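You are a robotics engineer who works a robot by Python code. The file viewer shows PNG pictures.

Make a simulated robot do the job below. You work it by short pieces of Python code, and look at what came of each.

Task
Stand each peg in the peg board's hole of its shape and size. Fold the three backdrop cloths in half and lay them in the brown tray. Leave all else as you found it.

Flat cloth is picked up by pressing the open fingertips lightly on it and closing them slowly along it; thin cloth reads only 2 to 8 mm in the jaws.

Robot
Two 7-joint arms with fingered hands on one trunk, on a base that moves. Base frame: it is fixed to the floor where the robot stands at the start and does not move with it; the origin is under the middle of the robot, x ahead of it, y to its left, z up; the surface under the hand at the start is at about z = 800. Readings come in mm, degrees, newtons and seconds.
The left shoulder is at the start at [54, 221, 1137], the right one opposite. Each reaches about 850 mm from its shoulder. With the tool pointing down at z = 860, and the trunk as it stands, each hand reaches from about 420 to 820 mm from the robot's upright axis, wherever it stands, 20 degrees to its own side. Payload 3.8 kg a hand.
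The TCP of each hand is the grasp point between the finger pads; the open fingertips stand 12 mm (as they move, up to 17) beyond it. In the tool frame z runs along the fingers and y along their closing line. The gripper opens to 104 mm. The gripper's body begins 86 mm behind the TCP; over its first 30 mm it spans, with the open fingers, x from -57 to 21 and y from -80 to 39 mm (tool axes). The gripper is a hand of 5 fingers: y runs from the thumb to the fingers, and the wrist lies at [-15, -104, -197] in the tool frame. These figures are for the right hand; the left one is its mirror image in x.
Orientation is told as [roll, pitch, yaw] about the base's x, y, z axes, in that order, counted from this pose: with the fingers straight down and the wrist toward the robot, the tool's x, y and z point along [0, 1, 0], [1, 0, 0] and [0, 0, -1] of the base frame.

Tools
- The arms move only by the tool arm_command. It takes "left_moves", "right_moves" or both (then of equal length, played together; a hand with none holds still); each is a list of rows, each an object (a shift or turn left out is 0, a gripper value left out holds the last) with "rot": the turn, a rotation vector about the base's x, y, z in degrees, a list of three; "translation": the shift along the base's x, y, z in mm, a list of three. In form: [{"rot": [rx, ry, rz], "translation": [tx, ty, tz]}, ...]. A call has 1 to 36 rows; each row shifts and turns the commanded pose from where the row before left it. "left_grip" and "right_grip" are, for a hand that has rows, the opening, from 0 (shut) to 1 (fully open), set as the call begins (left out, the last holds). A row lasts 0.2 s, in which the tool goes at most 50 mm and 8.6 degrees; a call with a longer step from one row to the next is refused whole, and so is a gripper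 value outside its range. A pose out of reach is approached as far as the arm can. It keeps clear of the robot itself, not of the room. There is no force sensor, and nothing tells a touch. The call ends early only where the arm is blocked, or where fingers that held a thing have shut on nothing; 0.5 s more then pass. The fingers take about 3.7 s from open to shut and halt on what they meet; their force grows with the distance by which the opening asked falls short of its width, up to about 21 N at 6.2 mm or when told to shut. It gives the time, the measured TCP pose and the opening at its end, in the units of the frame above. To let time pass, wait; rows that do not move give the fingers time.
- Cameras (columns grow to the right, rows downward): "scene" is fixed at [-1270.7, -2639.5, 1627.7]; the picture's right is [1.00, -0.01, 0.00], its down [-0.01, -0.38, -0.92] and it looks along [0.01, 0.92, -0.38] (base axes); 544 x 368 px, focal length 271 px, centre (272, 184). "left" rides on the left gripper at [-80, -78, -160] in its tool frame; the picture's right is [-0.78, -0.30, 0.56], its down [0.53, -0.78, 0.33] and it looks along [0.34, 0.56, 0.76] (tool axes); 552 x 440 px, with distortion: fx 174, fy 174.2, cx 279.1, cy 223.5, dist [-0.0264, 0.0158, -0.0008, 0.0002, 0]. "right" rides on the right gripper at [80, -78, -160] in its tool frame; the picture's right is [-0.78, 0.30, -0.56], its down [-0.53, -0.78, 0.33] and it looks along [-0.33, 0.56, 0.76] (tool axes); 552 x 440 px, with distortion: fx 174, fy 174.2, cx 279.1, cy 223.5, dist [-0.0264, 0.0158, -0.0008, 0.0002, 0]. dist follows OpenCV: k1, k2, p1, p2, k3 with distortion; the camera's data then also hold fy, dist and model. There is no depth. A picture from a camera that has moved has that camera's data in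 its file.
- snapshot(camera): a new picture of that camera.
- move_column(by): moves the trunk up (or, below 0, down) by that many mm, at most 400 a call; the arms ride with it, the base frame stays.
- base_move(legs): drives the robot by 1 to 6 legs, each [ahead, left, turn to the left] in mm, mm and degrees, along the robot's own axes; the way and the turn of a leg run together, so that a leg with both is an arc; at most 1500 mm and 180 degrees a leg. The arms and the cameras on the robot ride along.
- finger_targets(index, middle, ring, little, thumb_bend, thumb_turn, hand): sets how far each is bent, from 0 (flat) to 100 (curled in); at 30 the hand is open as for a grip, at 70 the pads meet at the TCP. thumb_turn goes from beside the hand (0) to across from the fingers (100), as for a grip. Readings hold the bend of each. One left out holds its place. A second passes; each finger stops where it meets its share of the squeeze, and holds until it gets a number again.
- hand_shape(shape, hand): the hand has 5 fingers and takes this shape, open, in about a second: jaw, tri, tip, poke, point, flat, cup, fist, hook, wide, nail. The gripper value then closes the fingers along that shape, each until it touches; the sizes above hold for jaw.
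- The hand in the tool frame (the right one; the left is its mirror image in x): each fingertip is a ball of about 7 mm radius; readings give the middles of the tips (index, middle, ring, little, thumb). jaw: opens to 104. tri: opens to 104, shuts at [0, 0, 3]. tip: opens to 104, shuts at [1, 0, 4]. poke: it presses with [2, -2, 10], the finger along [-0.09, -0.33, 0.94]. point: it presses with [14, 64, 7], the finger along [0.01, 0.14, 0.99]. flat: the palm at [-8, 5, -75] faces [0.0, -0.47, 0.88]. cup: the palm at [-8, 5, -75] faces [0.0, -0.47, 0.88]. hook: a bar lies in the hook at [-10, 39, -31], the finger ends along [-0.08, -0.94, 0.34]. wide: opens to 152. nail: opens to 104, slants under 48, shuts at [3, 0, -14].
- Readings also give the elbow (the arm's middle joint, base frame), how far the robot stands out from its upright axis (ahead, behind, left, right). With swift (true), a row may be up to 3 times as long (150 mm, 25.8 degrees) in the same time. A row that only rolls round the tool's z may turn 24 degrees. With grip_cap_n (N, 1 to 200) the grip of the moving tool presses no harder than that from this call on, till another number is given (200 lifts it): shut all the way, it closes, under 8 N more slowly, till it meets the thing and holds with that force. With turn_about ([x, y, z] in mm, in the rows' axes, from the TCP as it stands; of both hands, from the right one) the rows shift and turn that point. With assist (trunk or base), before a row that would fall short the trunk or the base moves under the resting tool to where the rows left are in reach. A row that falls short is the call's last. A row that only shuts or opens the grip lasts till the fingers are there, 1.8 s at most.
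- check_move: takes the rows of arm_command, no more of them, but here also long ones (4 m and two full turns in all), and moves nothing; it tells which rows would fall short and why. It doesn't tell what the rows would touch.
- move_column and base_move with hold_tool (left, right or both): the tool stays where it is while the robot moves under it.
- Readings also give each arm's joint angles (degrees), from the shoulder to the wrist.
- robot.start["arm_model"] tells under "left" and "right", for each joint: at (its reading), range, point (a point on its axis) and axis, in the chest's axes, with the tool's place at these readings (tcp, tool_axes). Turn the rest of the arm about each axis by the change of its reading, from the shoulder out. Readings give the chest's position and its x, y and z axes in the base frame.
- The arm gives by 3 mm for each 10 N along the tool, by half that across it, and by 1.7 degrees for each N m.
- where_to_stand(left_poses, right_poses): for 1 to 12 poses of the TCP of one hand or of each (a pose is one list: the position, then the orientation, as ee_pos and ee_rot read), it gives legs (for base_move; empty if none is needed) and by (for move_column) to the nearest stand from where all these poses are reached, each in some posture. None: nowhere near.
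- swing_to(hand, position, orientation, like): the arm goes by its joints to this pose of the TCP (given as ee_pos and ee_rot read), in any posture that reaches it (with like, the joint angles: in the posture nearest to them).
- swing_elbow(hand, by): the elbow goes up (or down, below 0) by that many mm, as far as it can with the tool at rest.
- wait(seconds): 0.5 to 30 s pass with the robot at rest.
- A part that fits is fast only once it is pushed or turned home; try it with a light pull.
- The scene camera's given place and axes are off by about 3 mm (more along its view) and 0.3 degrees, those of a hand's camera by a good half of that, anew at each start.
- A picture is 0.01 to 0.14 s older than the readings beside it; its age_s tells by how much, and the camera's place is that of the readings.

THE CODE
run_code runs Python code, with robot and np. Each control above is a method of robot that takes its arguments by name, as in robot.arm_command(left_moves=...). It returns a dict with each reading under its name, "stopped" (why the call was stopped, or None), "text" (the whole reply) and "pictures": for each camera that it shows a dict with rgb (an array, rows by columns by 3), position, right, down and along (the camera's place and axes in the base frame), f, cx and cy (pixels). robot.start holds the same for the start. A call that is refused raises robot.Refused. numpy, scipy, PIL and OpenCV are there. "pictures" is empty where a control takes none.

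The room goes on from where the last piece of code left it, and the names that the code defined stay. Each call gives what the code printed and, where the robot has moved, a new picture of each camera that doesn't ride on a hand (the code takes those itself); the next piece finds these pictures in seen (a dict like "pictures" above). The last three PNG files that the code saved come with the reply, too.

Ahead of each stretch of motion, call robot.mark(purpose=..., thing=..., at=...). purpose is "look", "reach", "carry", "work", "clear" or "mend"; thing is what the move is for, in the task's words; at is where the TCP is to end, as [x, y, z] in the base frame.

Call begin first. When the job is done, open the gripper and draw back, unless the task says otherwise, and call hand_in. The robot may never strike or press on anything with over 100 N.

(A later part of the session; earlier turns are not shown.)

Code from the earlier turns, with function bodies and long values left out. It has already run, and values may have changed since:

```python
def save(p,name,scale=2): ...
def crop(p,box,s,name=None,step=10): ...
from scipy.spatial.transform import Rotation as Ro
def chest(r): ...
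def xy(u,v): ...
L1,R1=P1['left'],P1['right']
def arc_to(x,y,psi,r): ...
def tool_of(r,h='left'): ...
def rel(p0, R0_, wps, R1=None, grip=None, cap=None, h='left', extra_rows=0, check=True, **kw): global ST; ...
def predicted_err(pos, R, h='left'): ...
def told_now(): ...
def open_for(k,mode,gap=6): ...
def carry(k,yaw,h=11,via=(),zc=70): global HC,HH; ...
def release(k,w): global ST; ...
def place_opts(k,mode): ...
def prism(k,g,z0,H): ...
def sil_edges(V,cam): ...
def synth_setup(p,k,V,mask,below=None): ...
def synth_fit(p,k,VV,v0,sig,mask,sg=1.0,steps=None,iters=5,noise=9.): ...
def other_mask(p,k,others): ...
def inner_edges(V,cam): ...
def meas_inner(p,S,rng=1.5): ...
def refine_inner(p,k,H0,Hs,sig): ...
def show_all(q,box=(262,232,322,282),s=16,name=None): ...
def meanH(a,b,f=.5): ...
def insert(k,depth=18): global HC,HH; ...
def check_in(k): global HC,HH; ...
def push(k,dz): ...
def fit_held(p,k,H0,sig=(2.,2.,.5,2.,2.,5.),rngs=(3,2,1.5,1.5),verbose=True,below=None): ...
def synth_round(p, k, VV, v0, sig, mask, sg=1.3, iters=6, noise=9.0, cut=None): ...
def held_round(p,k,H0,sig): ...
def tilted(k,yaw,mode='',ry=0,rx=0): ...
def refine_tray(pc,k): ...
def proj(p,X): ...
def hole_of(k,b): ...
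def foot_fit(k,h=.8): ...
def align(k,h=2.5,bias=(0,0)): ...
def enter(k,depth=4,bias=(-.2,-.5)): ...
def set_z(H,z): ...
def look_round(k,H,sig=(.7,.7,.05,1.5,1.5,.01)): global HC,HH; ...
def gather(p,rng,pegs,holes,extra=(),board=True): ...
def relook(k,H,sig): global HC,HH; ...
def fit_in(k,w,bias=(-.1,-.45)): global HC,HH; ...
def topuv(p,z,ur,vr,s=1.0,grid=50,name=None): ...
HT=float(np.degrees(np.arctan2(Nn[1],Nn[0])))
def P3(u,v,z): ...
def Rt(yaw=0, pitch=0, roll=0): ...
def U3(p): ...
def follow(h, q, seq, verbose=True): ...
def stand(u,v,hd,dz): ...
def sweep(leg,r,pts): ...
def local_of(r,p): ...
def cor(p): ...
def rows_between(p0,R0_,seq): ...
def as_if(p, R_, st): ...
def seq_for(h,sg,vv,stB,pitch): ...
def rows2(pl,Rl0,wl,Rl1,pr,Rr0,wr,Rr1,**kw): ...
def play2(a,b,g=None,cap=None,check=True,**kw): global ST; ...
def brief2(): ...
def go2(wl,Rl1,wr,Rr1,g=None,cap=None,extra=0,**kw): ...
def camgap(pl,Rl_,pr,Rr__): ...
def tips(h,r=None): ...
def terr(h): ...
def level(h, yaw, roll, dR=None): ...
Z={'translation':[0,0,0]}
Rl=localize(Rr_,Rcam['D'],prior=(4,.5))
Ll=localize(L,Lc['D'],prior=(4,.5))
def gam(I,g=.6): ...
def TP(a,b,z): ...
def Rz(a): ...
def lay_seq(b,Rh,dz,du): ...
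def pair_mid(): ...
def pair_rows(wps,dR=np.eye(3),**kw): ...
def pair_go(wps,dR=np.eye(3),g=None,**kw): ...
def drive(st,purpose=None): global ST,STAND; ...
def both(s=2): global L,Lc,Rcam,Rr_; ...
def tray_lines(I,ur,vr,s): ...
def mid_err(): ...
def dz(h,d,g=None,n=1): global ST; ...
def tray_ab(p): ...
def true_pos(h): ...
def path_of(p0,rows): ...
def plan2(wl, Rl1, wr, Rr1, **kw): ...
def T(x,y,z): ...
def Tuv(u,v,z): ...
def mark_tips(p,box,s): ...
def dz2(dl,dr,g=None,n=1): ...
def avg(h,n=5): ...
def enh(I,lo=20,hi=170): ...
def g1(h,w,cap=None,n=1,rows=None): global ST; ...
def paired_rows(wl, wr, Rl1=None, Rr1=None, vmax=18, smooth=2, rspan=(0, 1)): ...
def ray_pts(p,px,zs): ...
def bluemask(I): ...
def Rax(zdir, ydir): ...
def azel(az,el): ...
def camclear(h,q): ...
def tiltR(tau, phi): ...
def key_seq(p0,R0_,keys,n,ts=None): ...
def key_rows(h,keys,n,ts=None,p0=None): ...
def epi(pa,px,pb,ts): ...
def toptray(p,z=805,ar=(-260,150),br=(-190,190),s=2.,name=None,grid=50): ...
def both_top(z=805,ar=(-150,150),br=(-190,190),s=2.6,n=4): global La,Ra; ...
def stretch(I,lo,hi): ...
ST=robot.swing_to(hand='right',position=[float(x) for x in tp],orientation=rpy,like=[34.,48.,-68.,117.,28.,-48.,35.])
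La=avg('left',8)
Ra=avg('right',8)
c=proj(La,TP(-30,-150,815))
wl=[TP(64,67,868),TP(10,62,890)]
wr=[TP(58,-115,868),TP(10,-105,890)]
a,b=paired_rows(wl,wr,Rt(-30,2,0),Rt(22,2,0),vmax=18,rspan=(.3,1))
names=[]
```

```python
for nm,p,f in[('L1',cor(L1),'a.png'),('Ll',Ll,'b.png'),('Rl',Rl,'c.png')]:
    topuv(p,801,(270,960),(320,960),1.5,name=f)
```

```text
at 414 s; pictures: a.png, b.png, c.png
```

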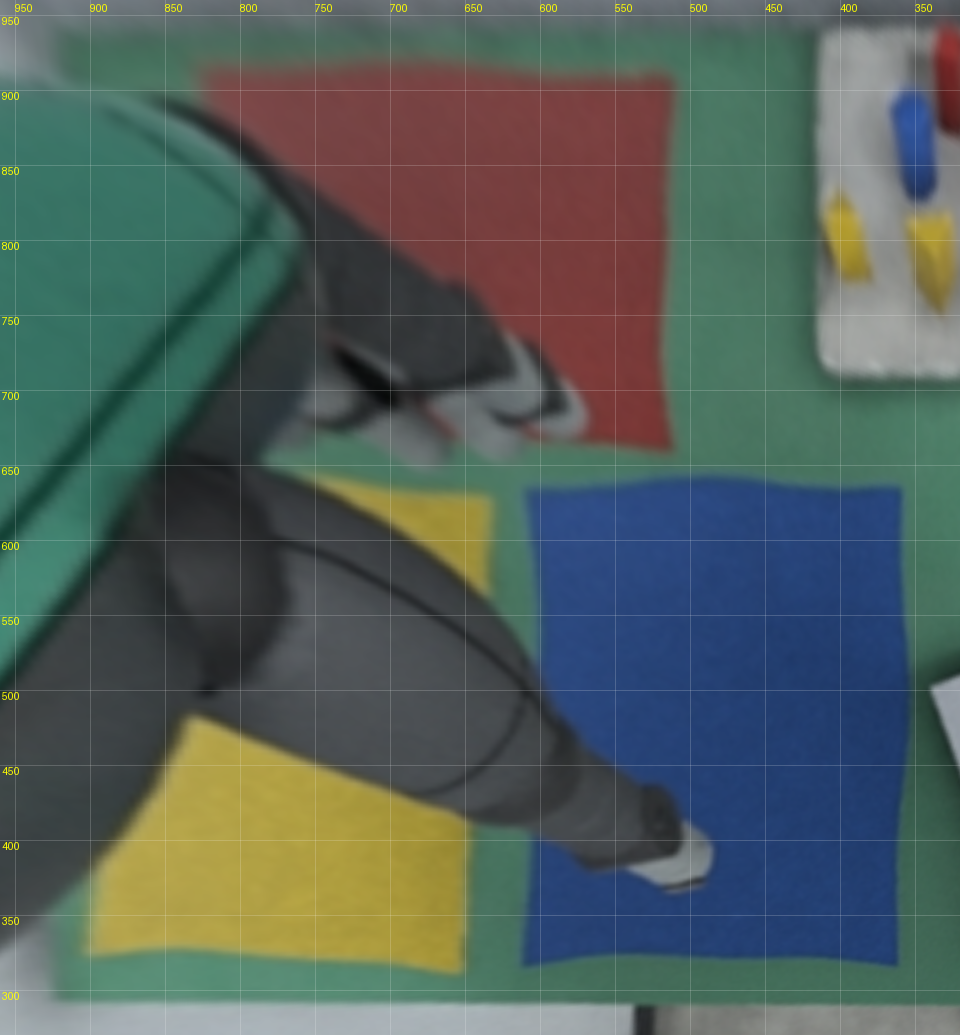

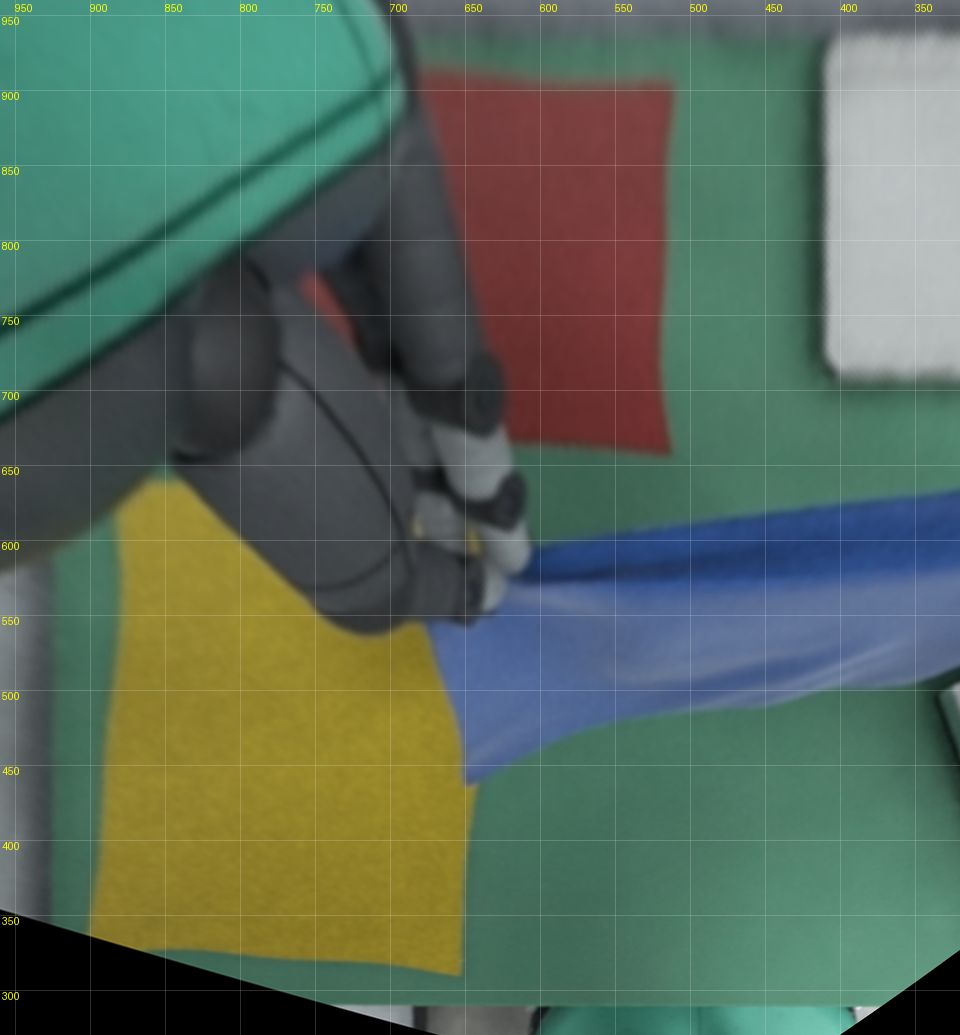

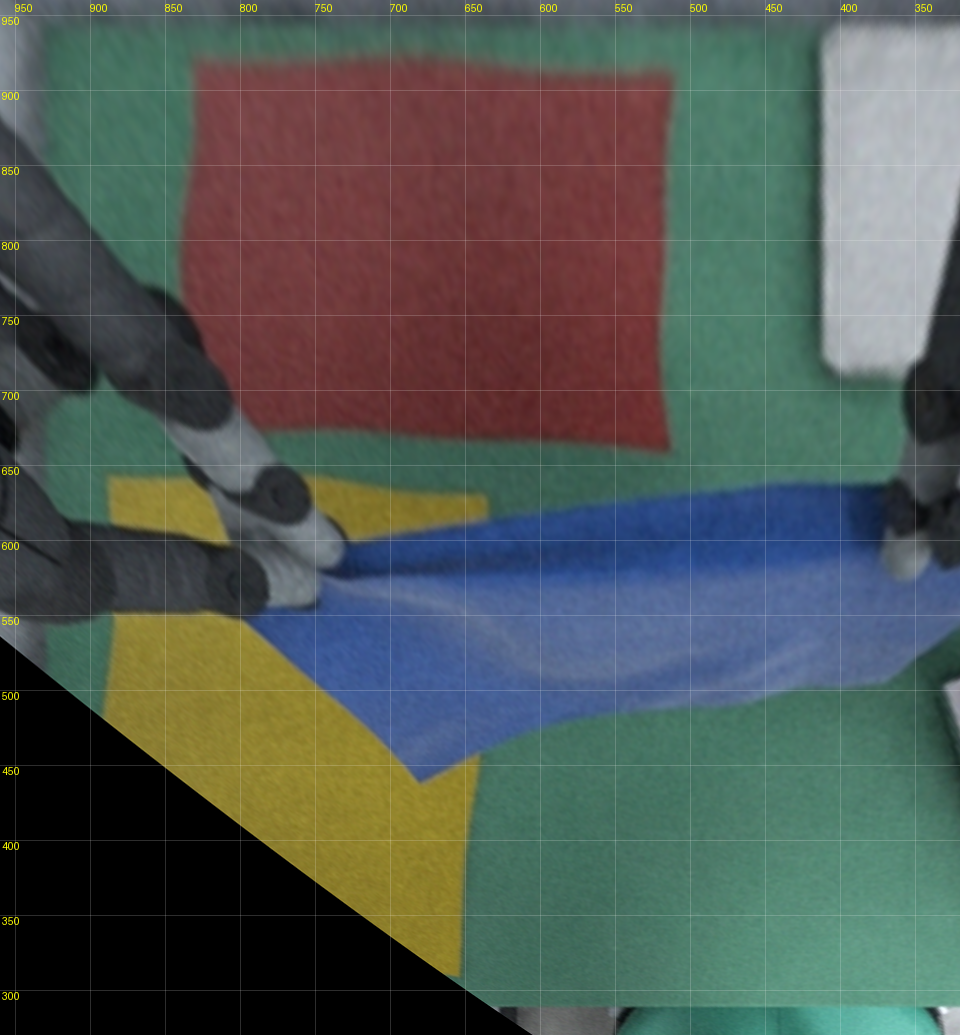

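```python
tl=TP(16,42,826)
print(camgap(tl,Rt(-12,0,0),TP(10,-150,915),Rt(35,2,0)))
robot.mark(purpose='work',thing='blue backdrop cloth',at=[float(x) for x in tl])
a,b=paired_rows([TP(16,46,860),tl],[TP(8,-140,905),TP(5,-150,912)],Rt(-12,0,0),Rt(38,2,0),vmax=16,rspan=(0,.8))
play2(a,b)
def touch(h,step=1.5,nmax=10,give=.8):
    global ST
    z0=ST[h+'_ee_pos'][2];tot=0
    for i in range(nmax):
        ST=robot.arm_command(**{h+'_moves':[T(0,0,-step)]});tot+=step;g_=ST[h+'_ee_pos'][2]-(z0-tot)
        print(round(ST[h+'_ee_pos'][2],1),round(g_,2),end=' | ')
        if g_>give:break
    print()
print(ST['left_ee_pos'],terr('left'))
```

```text
146.5379921247189
span [167. 169. 176. 185. 195. 203. 208. 211.]
left uvz [ 537.3 -125.2  833.3] rpy [-0.2, 0.1, -30.6] w 29.2 q [ 57.  15. -91.  68.  23. -55.  77.] elb [ 314.  187. 1159.] bend [58.0, 58.0, 95.0, 96.0, 59.0, 100.0]
right uvz [ 507.3 -320.3  909.1] rpy [0.1, -2.0, 19.0] w 26.9 q [ 46.  43. -58.  76.  81. -46. -33.] elb [ 110. -454. 1170.] bend [60.0, 60.0, 95.0, 96.0, 60.0, 100.0]
t 415.7 chest z 1322.1 out [610.0, 380.0, 330.0, 480.0] 
[468.8, -290.9, 833.3] [-6.13  2.52 -6.65  0.35  0.57 -0.17]
at 416 s; pictures: scene
```

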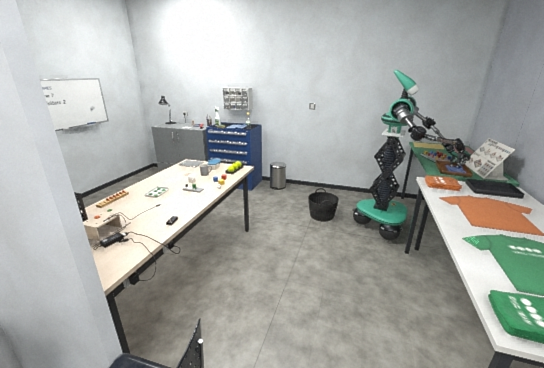

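```python
g1('left',None,rows=[T(0,0,-7)])
touch('left',1.5,7,.9)
print(ST['left_fingertips'],[tray_ab(t+terr('left')[:3]).round() for t in tips('left')])
La=avg('left',4);Ra=avg('right',4)
gam(crop(La,(230,190,400,350),6),.7).save('a.png');c=proj(Ra,TP(-10,42,810)).astype(int);gam(crop(Ra,(c[0]-60,c[1]-50,c[0]+60,c[1]+50),8),.7).save('b.png')
```

```text
left dz -7.2 w 29.2 [58.0, 58.0, 95.0, 96.0, 59.0, 100.0] [[-10.2, 21.6, 3.4], [9.5, 21.3, 3.5], [-0.1, -23.2, 2.9]] None 416.3
824.8 0.2 | 823.3 0.2 | 821.7 0.1 | 821.3 1.2 | 
[[-10.2, 21.6, 3.4], [9.5, 21.3, 3.5], [24.1, -6.5, -55.2], [36.2, -7.8, -62.1], [-0.1, -23.2, 2.9]] [array([ 36.,  28., 811.]), array([ 39.,  48., 811.]), array([ -6.,  45., 812.])]
at 418 s; pictures: scene, a.png, b.png
```

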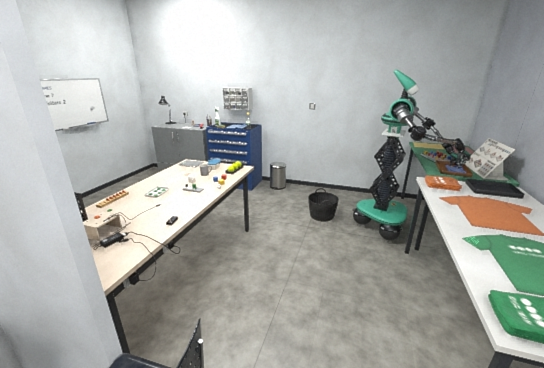

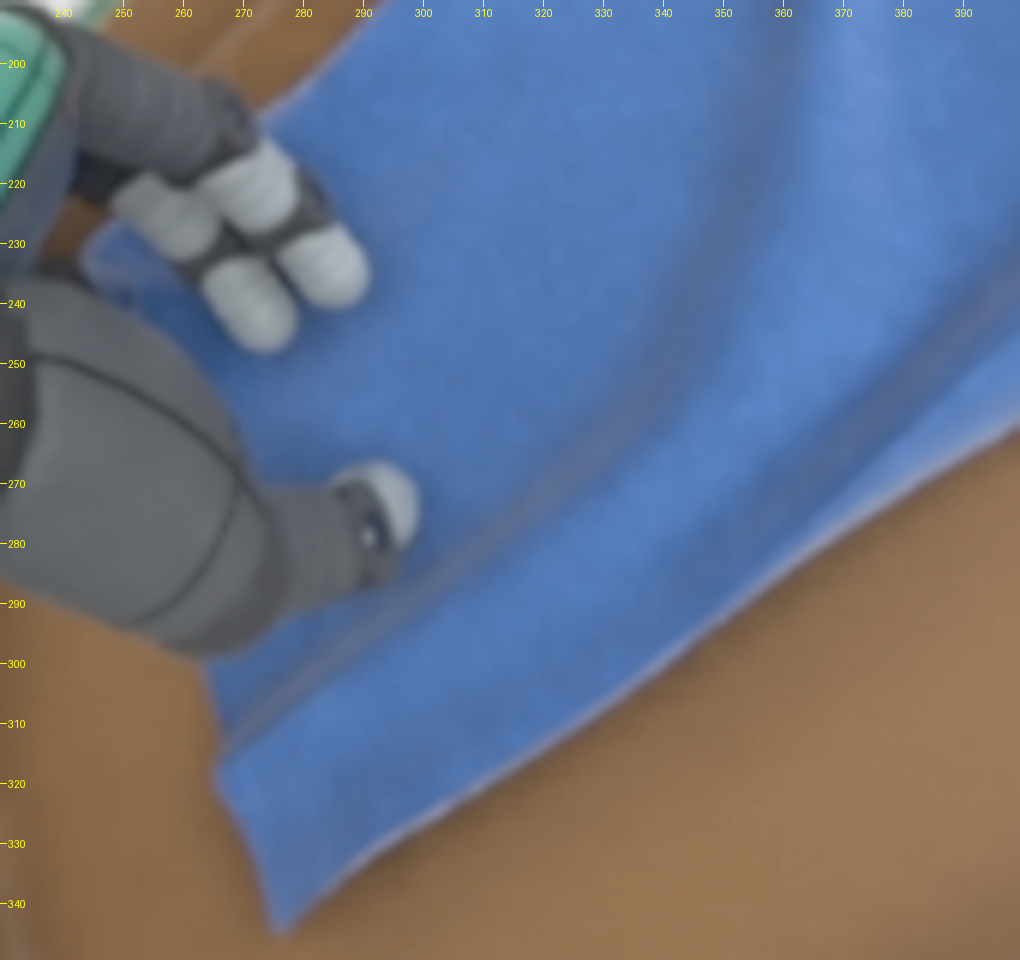

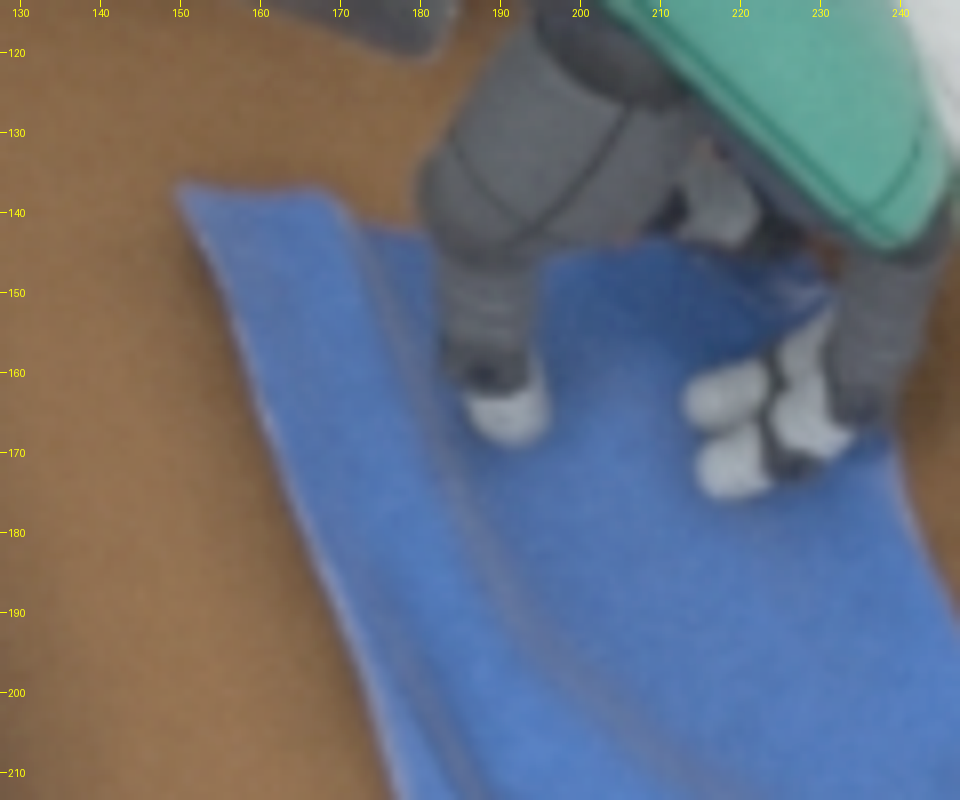

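```python
y_=tool_of(ST,'left')[1][:,1].copy();y_[2]=0
g1('left',94,rows=[T(*(-y_*33/12))]*12)
print([tray_ab(t+terr('left')[:3]).round() for t in tips('left')])
both_top(z=810,ar=(-130,150),s=2.6)
```

```text
left dz -0.6 w 92.0 [34.0, 34.0, 95.0, 96.0, 35.0, 98.0] [[-9.1, 53.6, 4.2], [8.8, 53.4, 4.0], [0.1, -55.0, 2.7]] None 421.4
[array([ 35.,  29., 810.]), array([ 37.,  47., 811.]), array([-72.,  54., 812.])]
at 421 s; pictures: scene, a.png, b.png
```

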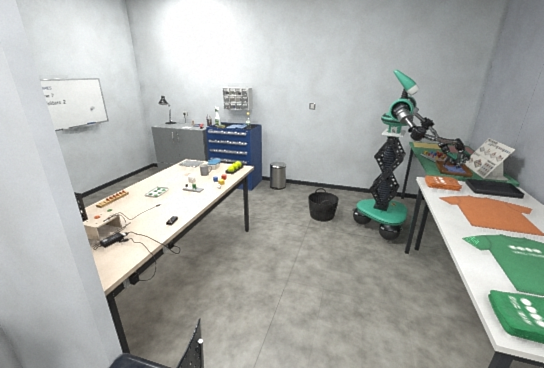

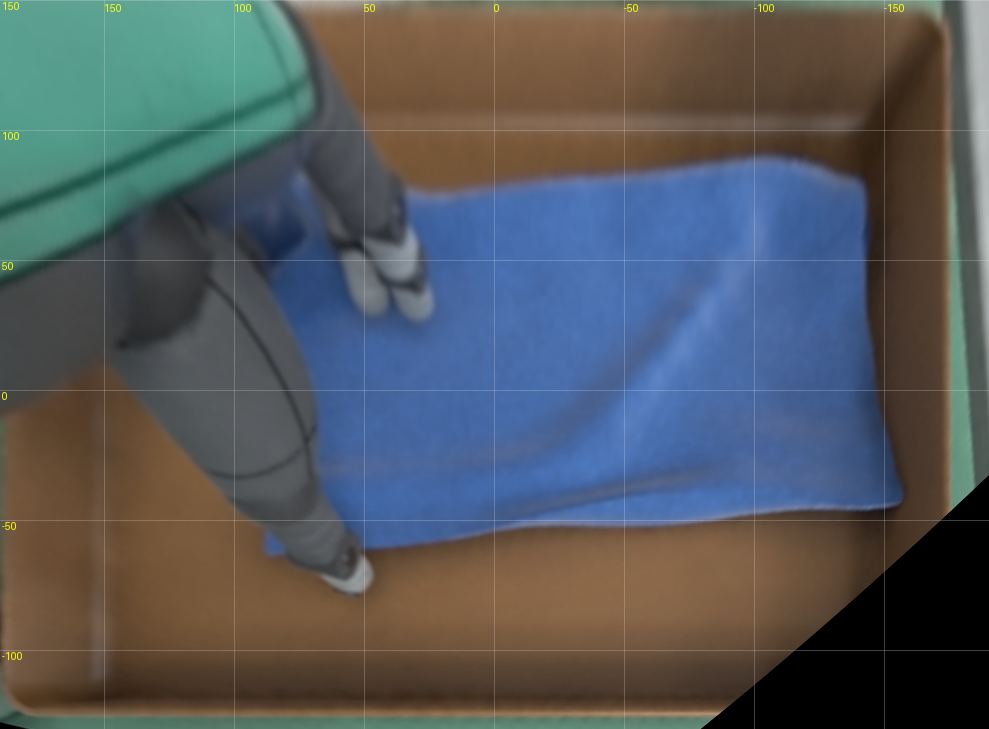

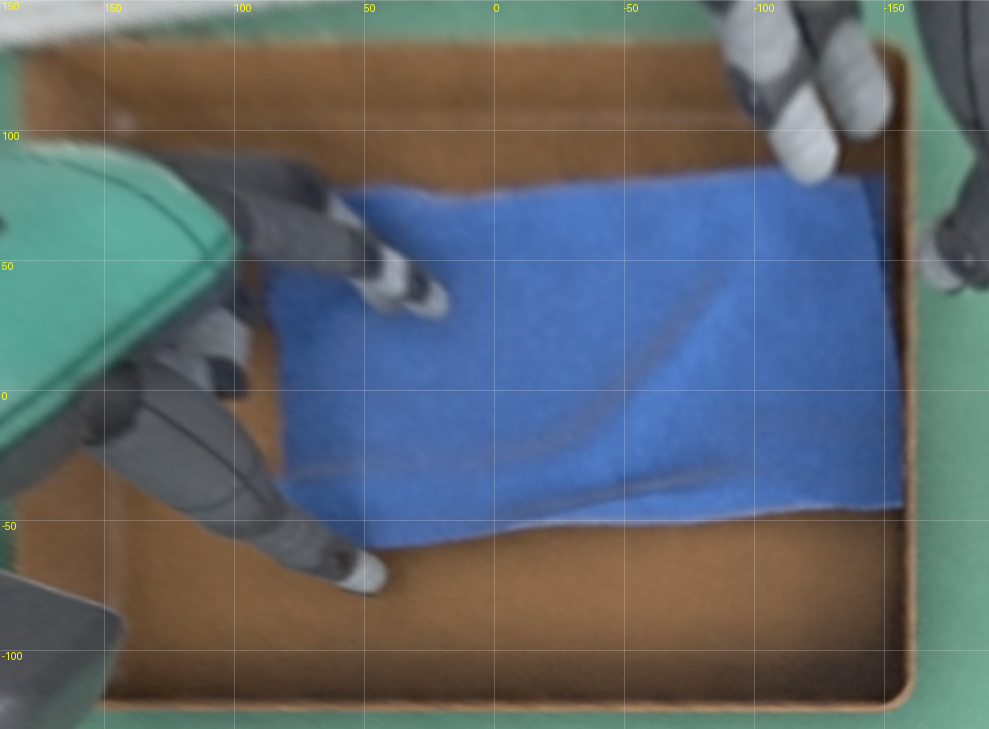

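```python
tr=TP(20,-85,826)
robot.mark(purpose='work',thing='blue backdrop cloth',at=[float(x) for x in tr])
a,b=paired_rows([TP(-18,50,870),TP(-35,110,930),TP(-45,140,960)],[TP(8,-140,905),TP(18,-95,870),tr],Rt(-25,2,0),Rt(6,0,0),vmax=22,rspan=(.1,.9))
pL,RL=tool_of(ST,'left');pR,RR_=tool_of(ST,'right');gs=[]
for x,y in zip(a,b):
    pL=pL+x['translation'];RL=Ro.from_rotvec(x['rot'],degrees=True).as_matrix()@RL;pR=pR+y['translation'];RR_=Ro.from_rotvec(y['rot'],degrees=True).as_matrix()@RR_;gs.append(round(camgap(pL,RL,pR,RR_)))
print(gs)
if min(gs)>90 and play2(a,b):
    g1('right',None,rows=[T(0,0,818.5-ST['right_ee_pos'][2])]);touch('right',1.5,6,.9)
    print([tray_ab(t+terr('right')[:3]).round() for t in tips('right')])
```

```text
span [220. 216. 208. 200. 197. 199. 205. 214. 228. 249. 263. 270.]
[150, 139, 123, 113, 110, 115, 126, 145, 172, 191, 198]
left uvz [483.9 -23.2 964.6] rpy [0.1, -1.7, -43.8] w 92.0 q [ 66.  48. -90. 113.  31. -60.  67.] elb [ 301.  346. 1230.] bend [34.0, 34.0, 95.0, 96.0, 35.0, 98.0]
right uvz [ 525.5 -255.6  823.1] rpy [0.0, 0.1, -12.4] w 26.9 q [ 40.  29. -62.  71.  32. -41.  28.] elb [ 129. -392. 1122.] bend [60.0, 60.0, 95.0, 96.0, 60.0, 100.0]
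t 424.2 chest z 1322.1 out [620.0, 380.0, 480.0, 420.0] 
right dz -4.6 w 26.9 [60.0, 60.0, 95.0, 96.0, 60.0, 100.0] [[9.1, 20.5, 3.8], [-8.9, 20.0, 3.9], [0.0, -20.6, 2.7]] None 424.6
817.2 0.2 | 816.0 0.5 | 813.7 -0.3 | 813.1 0.6 | 812.9 1.9 | 
[array([ 39., -72., 811.]), array([ 41., -90., 811.]), array([ -0., -88., 813.])]
at 427 s; pictures: scene
```

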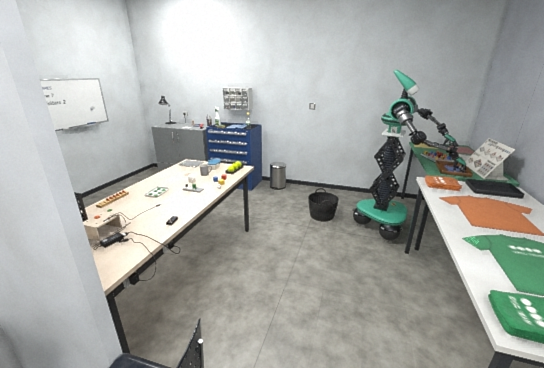

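```python
y_=tool_of(ST,'right')[1][:,1].copy();y_[2]=0
rows=[T(*(-y_*34/12)) for _ in range(12)];rows[0]['translation'][2]=.6
g1('right',95,rows=rows)
robot.mark(purpose='clear',thing='blue backdrop cloth',at=[float(x) for x in TP(-45,-130,940)])
rel(true_pos('right'),tool_of(ST,'right')[1],[true_pos('right')+[0,0,45],TP(-45,-130,940)],Rt(25,2,0),h='right',vmax=28,rspan=(.3,1),blend=20)
both_top(z=808,ar=(-130,150),s=2.6)
```

```text
right dz 0.4 w 95.2 [34.0, 34.0, 97.0, 98.0, 34.0, 98.0] [[9.2, 51.1, 5.2], [-7.8, 55.2, 4.7], [0.3, -51.6, 3.2]] None 429.7
t 431.6 right [338.6, -427.8, 936.0] [-0.2, -1.6, 6.1] w 95.2 q [41.8, 54.2, -60.4, 99.7, 58.5, -44.0, 4.9] elb [-93.2, -480.9, 1186.8] chest z 1322.1
at 432 s; pictures: scene, a.png, b.png
```

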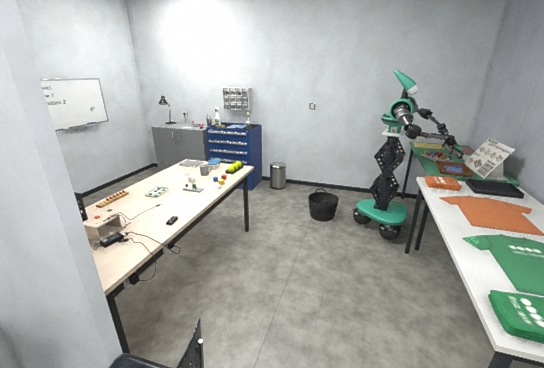

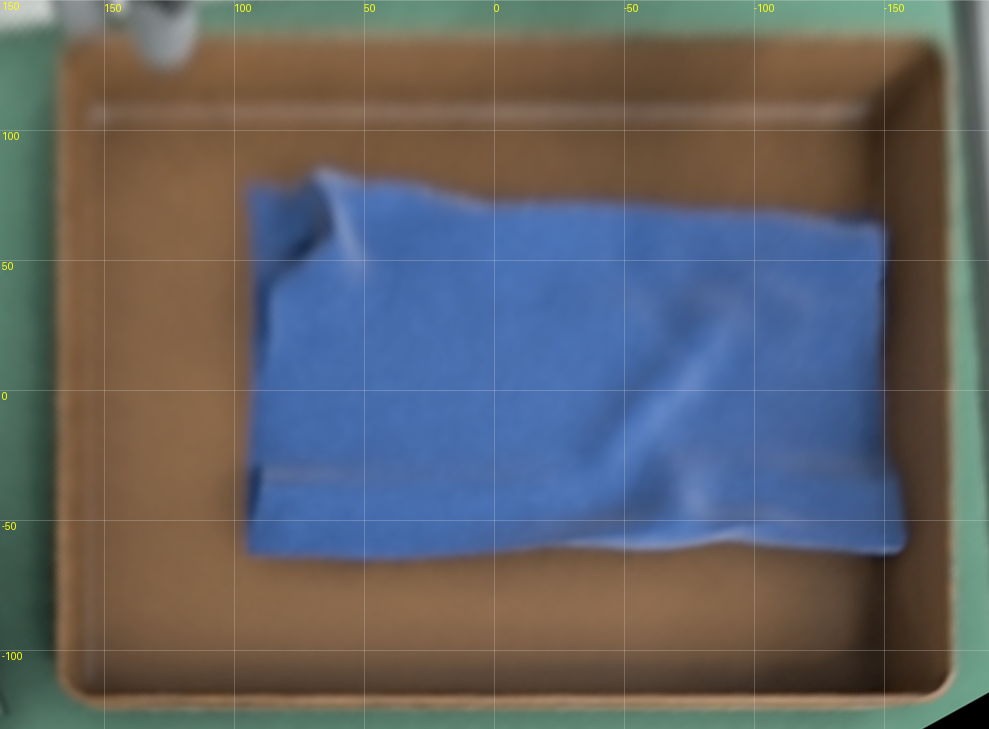

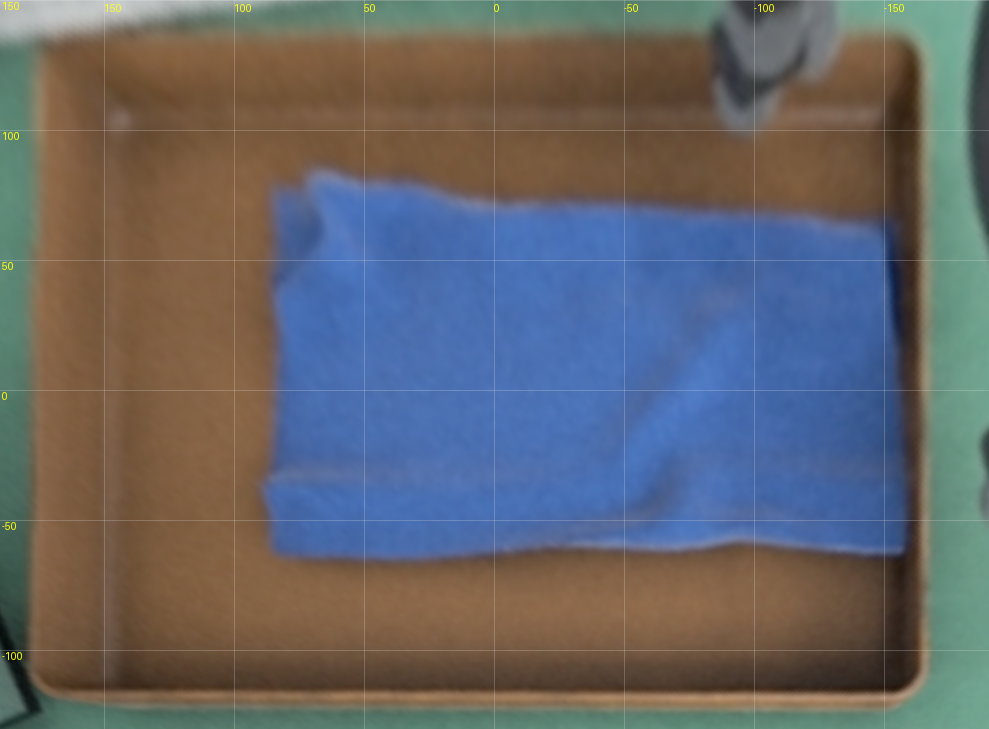

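```python
stA=(-45,385,0)
x,y=xy(stA[0],stA[1]);leg=arc_to(x,y,HT+stA[2],ST);print(leg)
print(sweep(leg,ST,[(465,97),(505,-175),(200,480),(-380,0)])[::5].round().tolist())
robot.mark(purpose='reach',thing='yellow backdrop cloth',at=[float(x) for x in P3(420,482,960)])
drive(stA)
La=avg('left',3);Ra=avg('right',3)
topuv(La,801,(270,960),(320,960),1.4,name='a.png');topuv(Ra,801,(270,960),(320,960),1.4,name='b.png')
```

```text
[-96.03818872908458, 400.02704910786133, 11.900000000000002]
[[[484.0, -23.0], [467.0, -297.0], [304.0, 407.0], [-363.0, 57.0]], [[478.0, 105.0], [475.0, -170.0], [275.0, 524.0], [-372.0, 140.0]], [[465.0, 231.0], [477.0, -43.0], [241.0, 640.0], [-385.0, 222.0]], [[446.0, 357.0], [472.0, 84.0], [201.0, 754.0], [-403.0, 304.0]], [[420.0, 482.0], [460.0, 210.0], [155.0, 865.0], [-425.0, 385.0]]]
stand [-41. 386.] -0.4 None
left uvz [421.1 479.3 964.9] rpy [0.0, -1.7, -32.2] w 92.0 q [ 66.  48. -90. 113.  31. -60.  67.] elb [ 168.  803. 1230.] bend [34.0, 34.0, 95.0, 96.0, 35.0, 98.0]
right uvz [451.2 206.5 935.8] rpy [-0.2, -1.5, 17.7] w 95.2 q [ 42.  54. -60. 100.  58. -44.   5.] elb [ 106.  -58. 1187.] bend [34.0, 33.0, 95.0, 96.0, 35.0, 98.0]
t 435.1 chest z 1322.1 out [560.0, 380.0, 480.0, 520.0]
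at 435 s; pictures: scene, a.png, b.png
```

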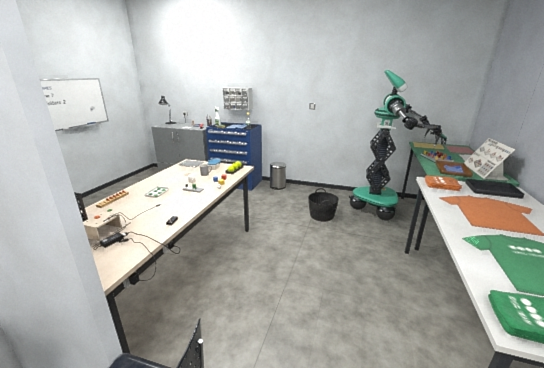

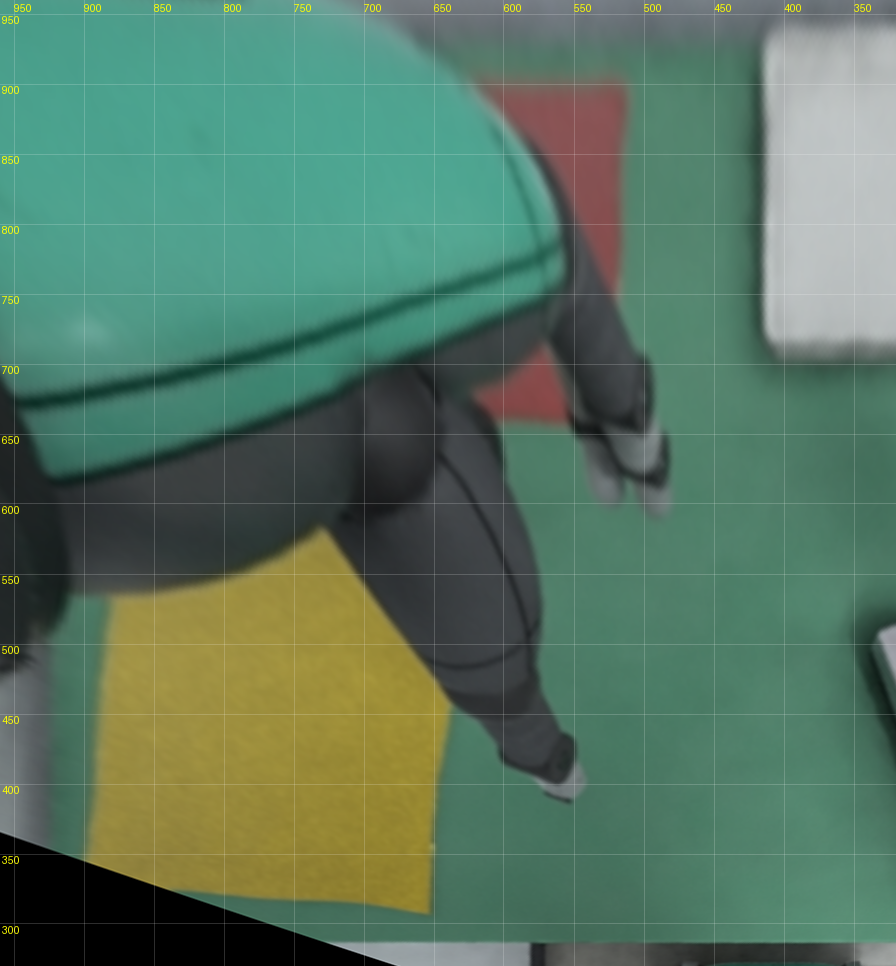

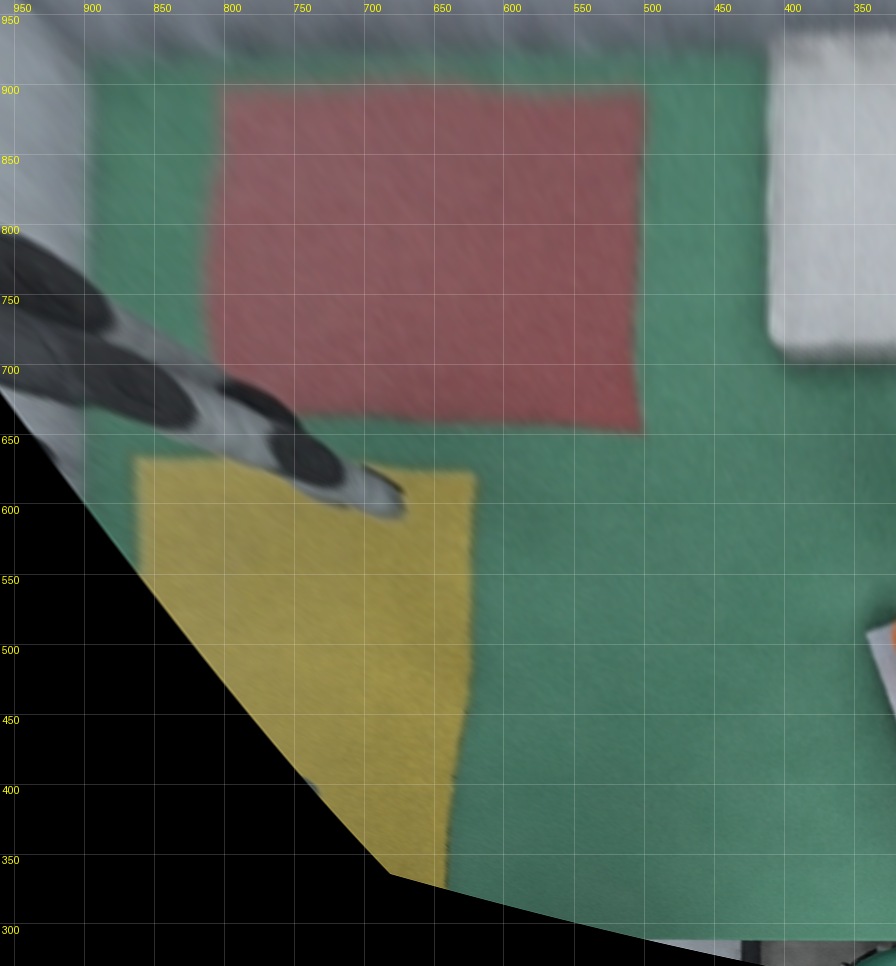

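```python
ch=chest(ST);tl=P3(474,674,822);Rl_=Rt(4,.7,0)
o=follow('left',np.array(ST['left_joint angles']),[(P3(460,620,900),Rt(-2,.7,0),ch),(tl,Rl_,ch),(P3(474,425,812),Rl_,ch)])
robot.mark(purpose='reach',thing='yellow backdrop cloth',at=[float(x) for x in tl])
rel(true_pos('left'),tool_of(ST,'left')[1],[P3(470,665,885),tl],Rl_,h='left',vmax=34,rspan=(0,.8),blend=60)
print(ST['stands out'],U3(ST['left_elbow']))
La=avg('left',3);topuv(La,801,(270,700),(520,960),2,name='a.png');print([U3(t+terr('left')[:3]).round() for t in tips('left')])
```

```text
left [460. 620. 900.] q [ 40.  55. -65. 100.  30. -51.  54.] e 0.0 elb [ 101.  831. 1184.] mg 44
  left [474. 674. 822.] q [ 30.  48. -56.  83.  24. -42.  51.] e 0.0 elb [  90.  809. 1145.] mg 61
  left [474. 425. 812.] q [ 33.  15. -59.  73.   1. -60.  63.] e 0.0 elb [ 137.  656. 1084.] mg 38
t 437.6 left [670.5, 484.5, 829.2] [0.0, -0.7, -14.6] w 92.0 q [55.1, 53.0, -91.3, 83.1, 27.6, -35.8, 70.5] elb [390.0, 734.9, 1205.0] chest z 1322.3  
[590.0, 380.0, 500.0, 520.0] [ 133.79  821.14 1205.  ]
[array([527., 668., 818.]), array([526., 686., 818.]), array([418., 669., 818.])]
at 438 s; pictures: scene, a.png
```

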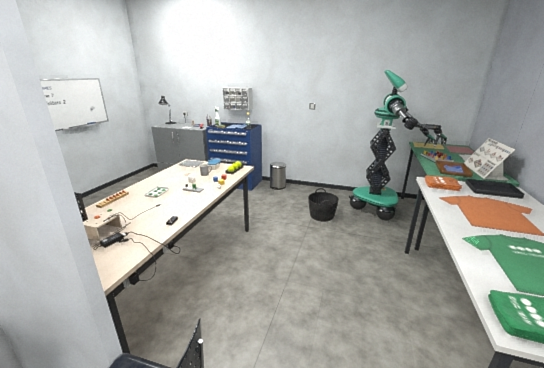

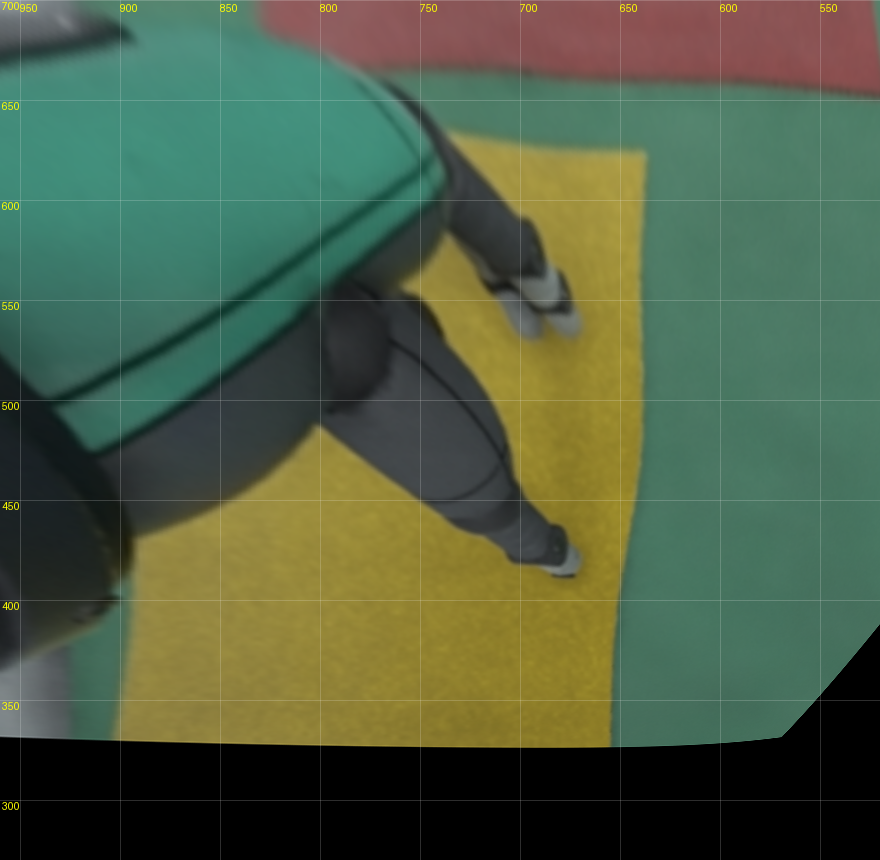

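```python
g1('left',None,rows=[T(0,0,-6),T(0,0,820.5-ST['left_ee_pos'][2]+6)]);touch('left',1.8,6,1.2)
p,R_=tool_of(ST,'left');e0=predicted_err(p,R_,'left')[0];e1=predicted_err(p+P3(0,-245,0),R_,'left')[0];print(e0,e1)
robot.mark(purpose='carry',thing='yellow backdrop cloth',at=[float(x) for x in p+P3(0,-245,0)])
rel(p,R_,[p+P3(0,-110,0)+[0,0,(e0[2]-e1[2])*.45]],h='left',vmax=24);print(ST['left_ee_pos'][2]-p[2])
La=avg('left',2);Ra=avg('right',2);topuv(La,801,(270,700),(340,960),1.6,name='a.png');topuv(Ra,801,(270,700),(340,960),1.6,name='b.png')
```

```text
left dz -9.6 w 92.0 [34.0, 34.0, 95.0, 96.0, 35.0, 98.0] [[-9.1, 53.6, 4.2], [8.8, 53.4, 4.0], [0.1, -55.0, 2.7]] None 438.4
818.3 0.5 | 816.7 0.7 | 816.3 2.1 | 
[-6.97  1.26 -7.45  0.2   0.8  -0.1 ] [-6.81  1.06 -6.47  0.21  0.65 -0.18]
t 441.6 left [635.6, 381.6, 815.8] [0.2, -1.0, -14.4] w 92.4 q [52.6, 39.9, -89.6, 82.0, 19.7, -47.0, 78.7] elb [402.1, 677.0, 1172.0] chest z 1321.5  
-0.5
at 442 s; pictures: scene, a.png, b.png
```

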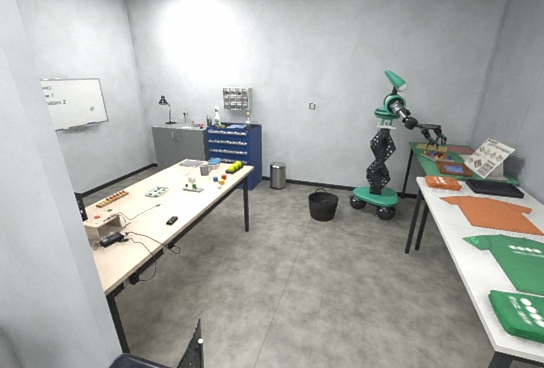

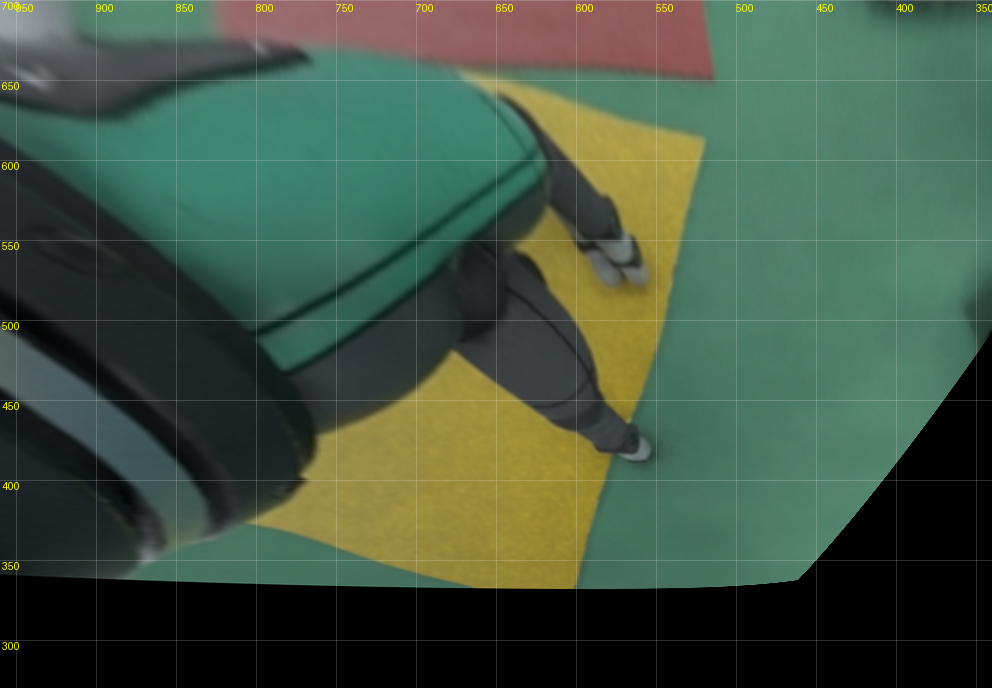

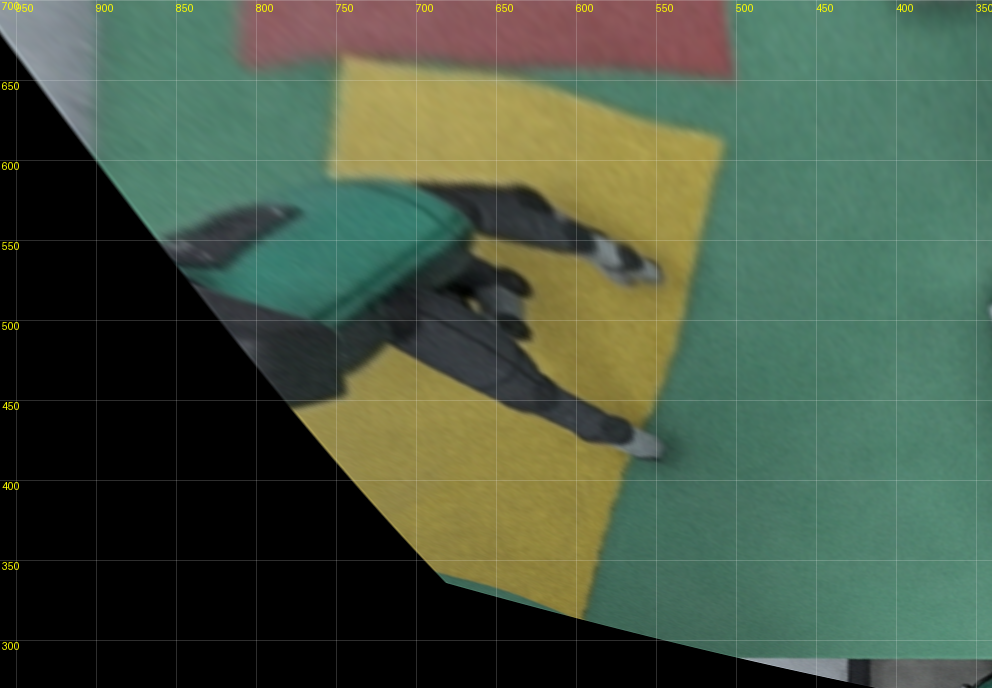

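```python
p,R_=tool_of(ST,'left')
robot.mark(purpose='mend',thing='yellow backdrop cloth',at=[float(x) for x in p+P3(-80,22,0)])
rel(p,R_,[p+[0,0,14],p+P3(-80,22,14),p+P3(-80,22,3.5)],h='left',vmax=22,blend=8)
touch('left',1.8,6,1.2)
p,R_=tool_of(ST,'left')
robot.mark(purpose='carry',thing='yellow backdrop cloth',at=[float(x) for x in p+P3(-5,-165,0)])
rel(p,R_,[p+P3(-3,-165,-.6)],h='left',vmax=24);print(ST['left_ee_pos'][2]-p[2])
La=avg('left',2);Ra=avg('right',2);topuv(La,801,(270,700),(300,860),1.8,name='a.png');topuv(Ra,801,(270,700),(300,860),1.8,name='b.png');print(camgap(*tool_of(ST,'left'),*tool_of(ST,'right')))
```

```text
t 443.5 left [566.8, 427.1, 817.2] [0.1, -0.7, -14.7] w 92.4 q [47.6, 52.1, -91.0, 100.0, 11.0, -51.0, 86.5] elb [375.9, 736.1, 1182.9] chest z 1322.0  
816.2 0.8 | 815.4 1.8 | 
t 446.8 left [511.6, 272.7, 815.0] [0.2, -1.1, -14.2] w 92.8 q [46.8, 26.7, -90.7, 90.6, 8.6, -67.2, 90.4] elb [388.0, 618.1, 1132.0] chest z 1322.0  
-0.39999999999997726
166.09631912942353
at 447 s; pictures: scene, a.png, b.png
```

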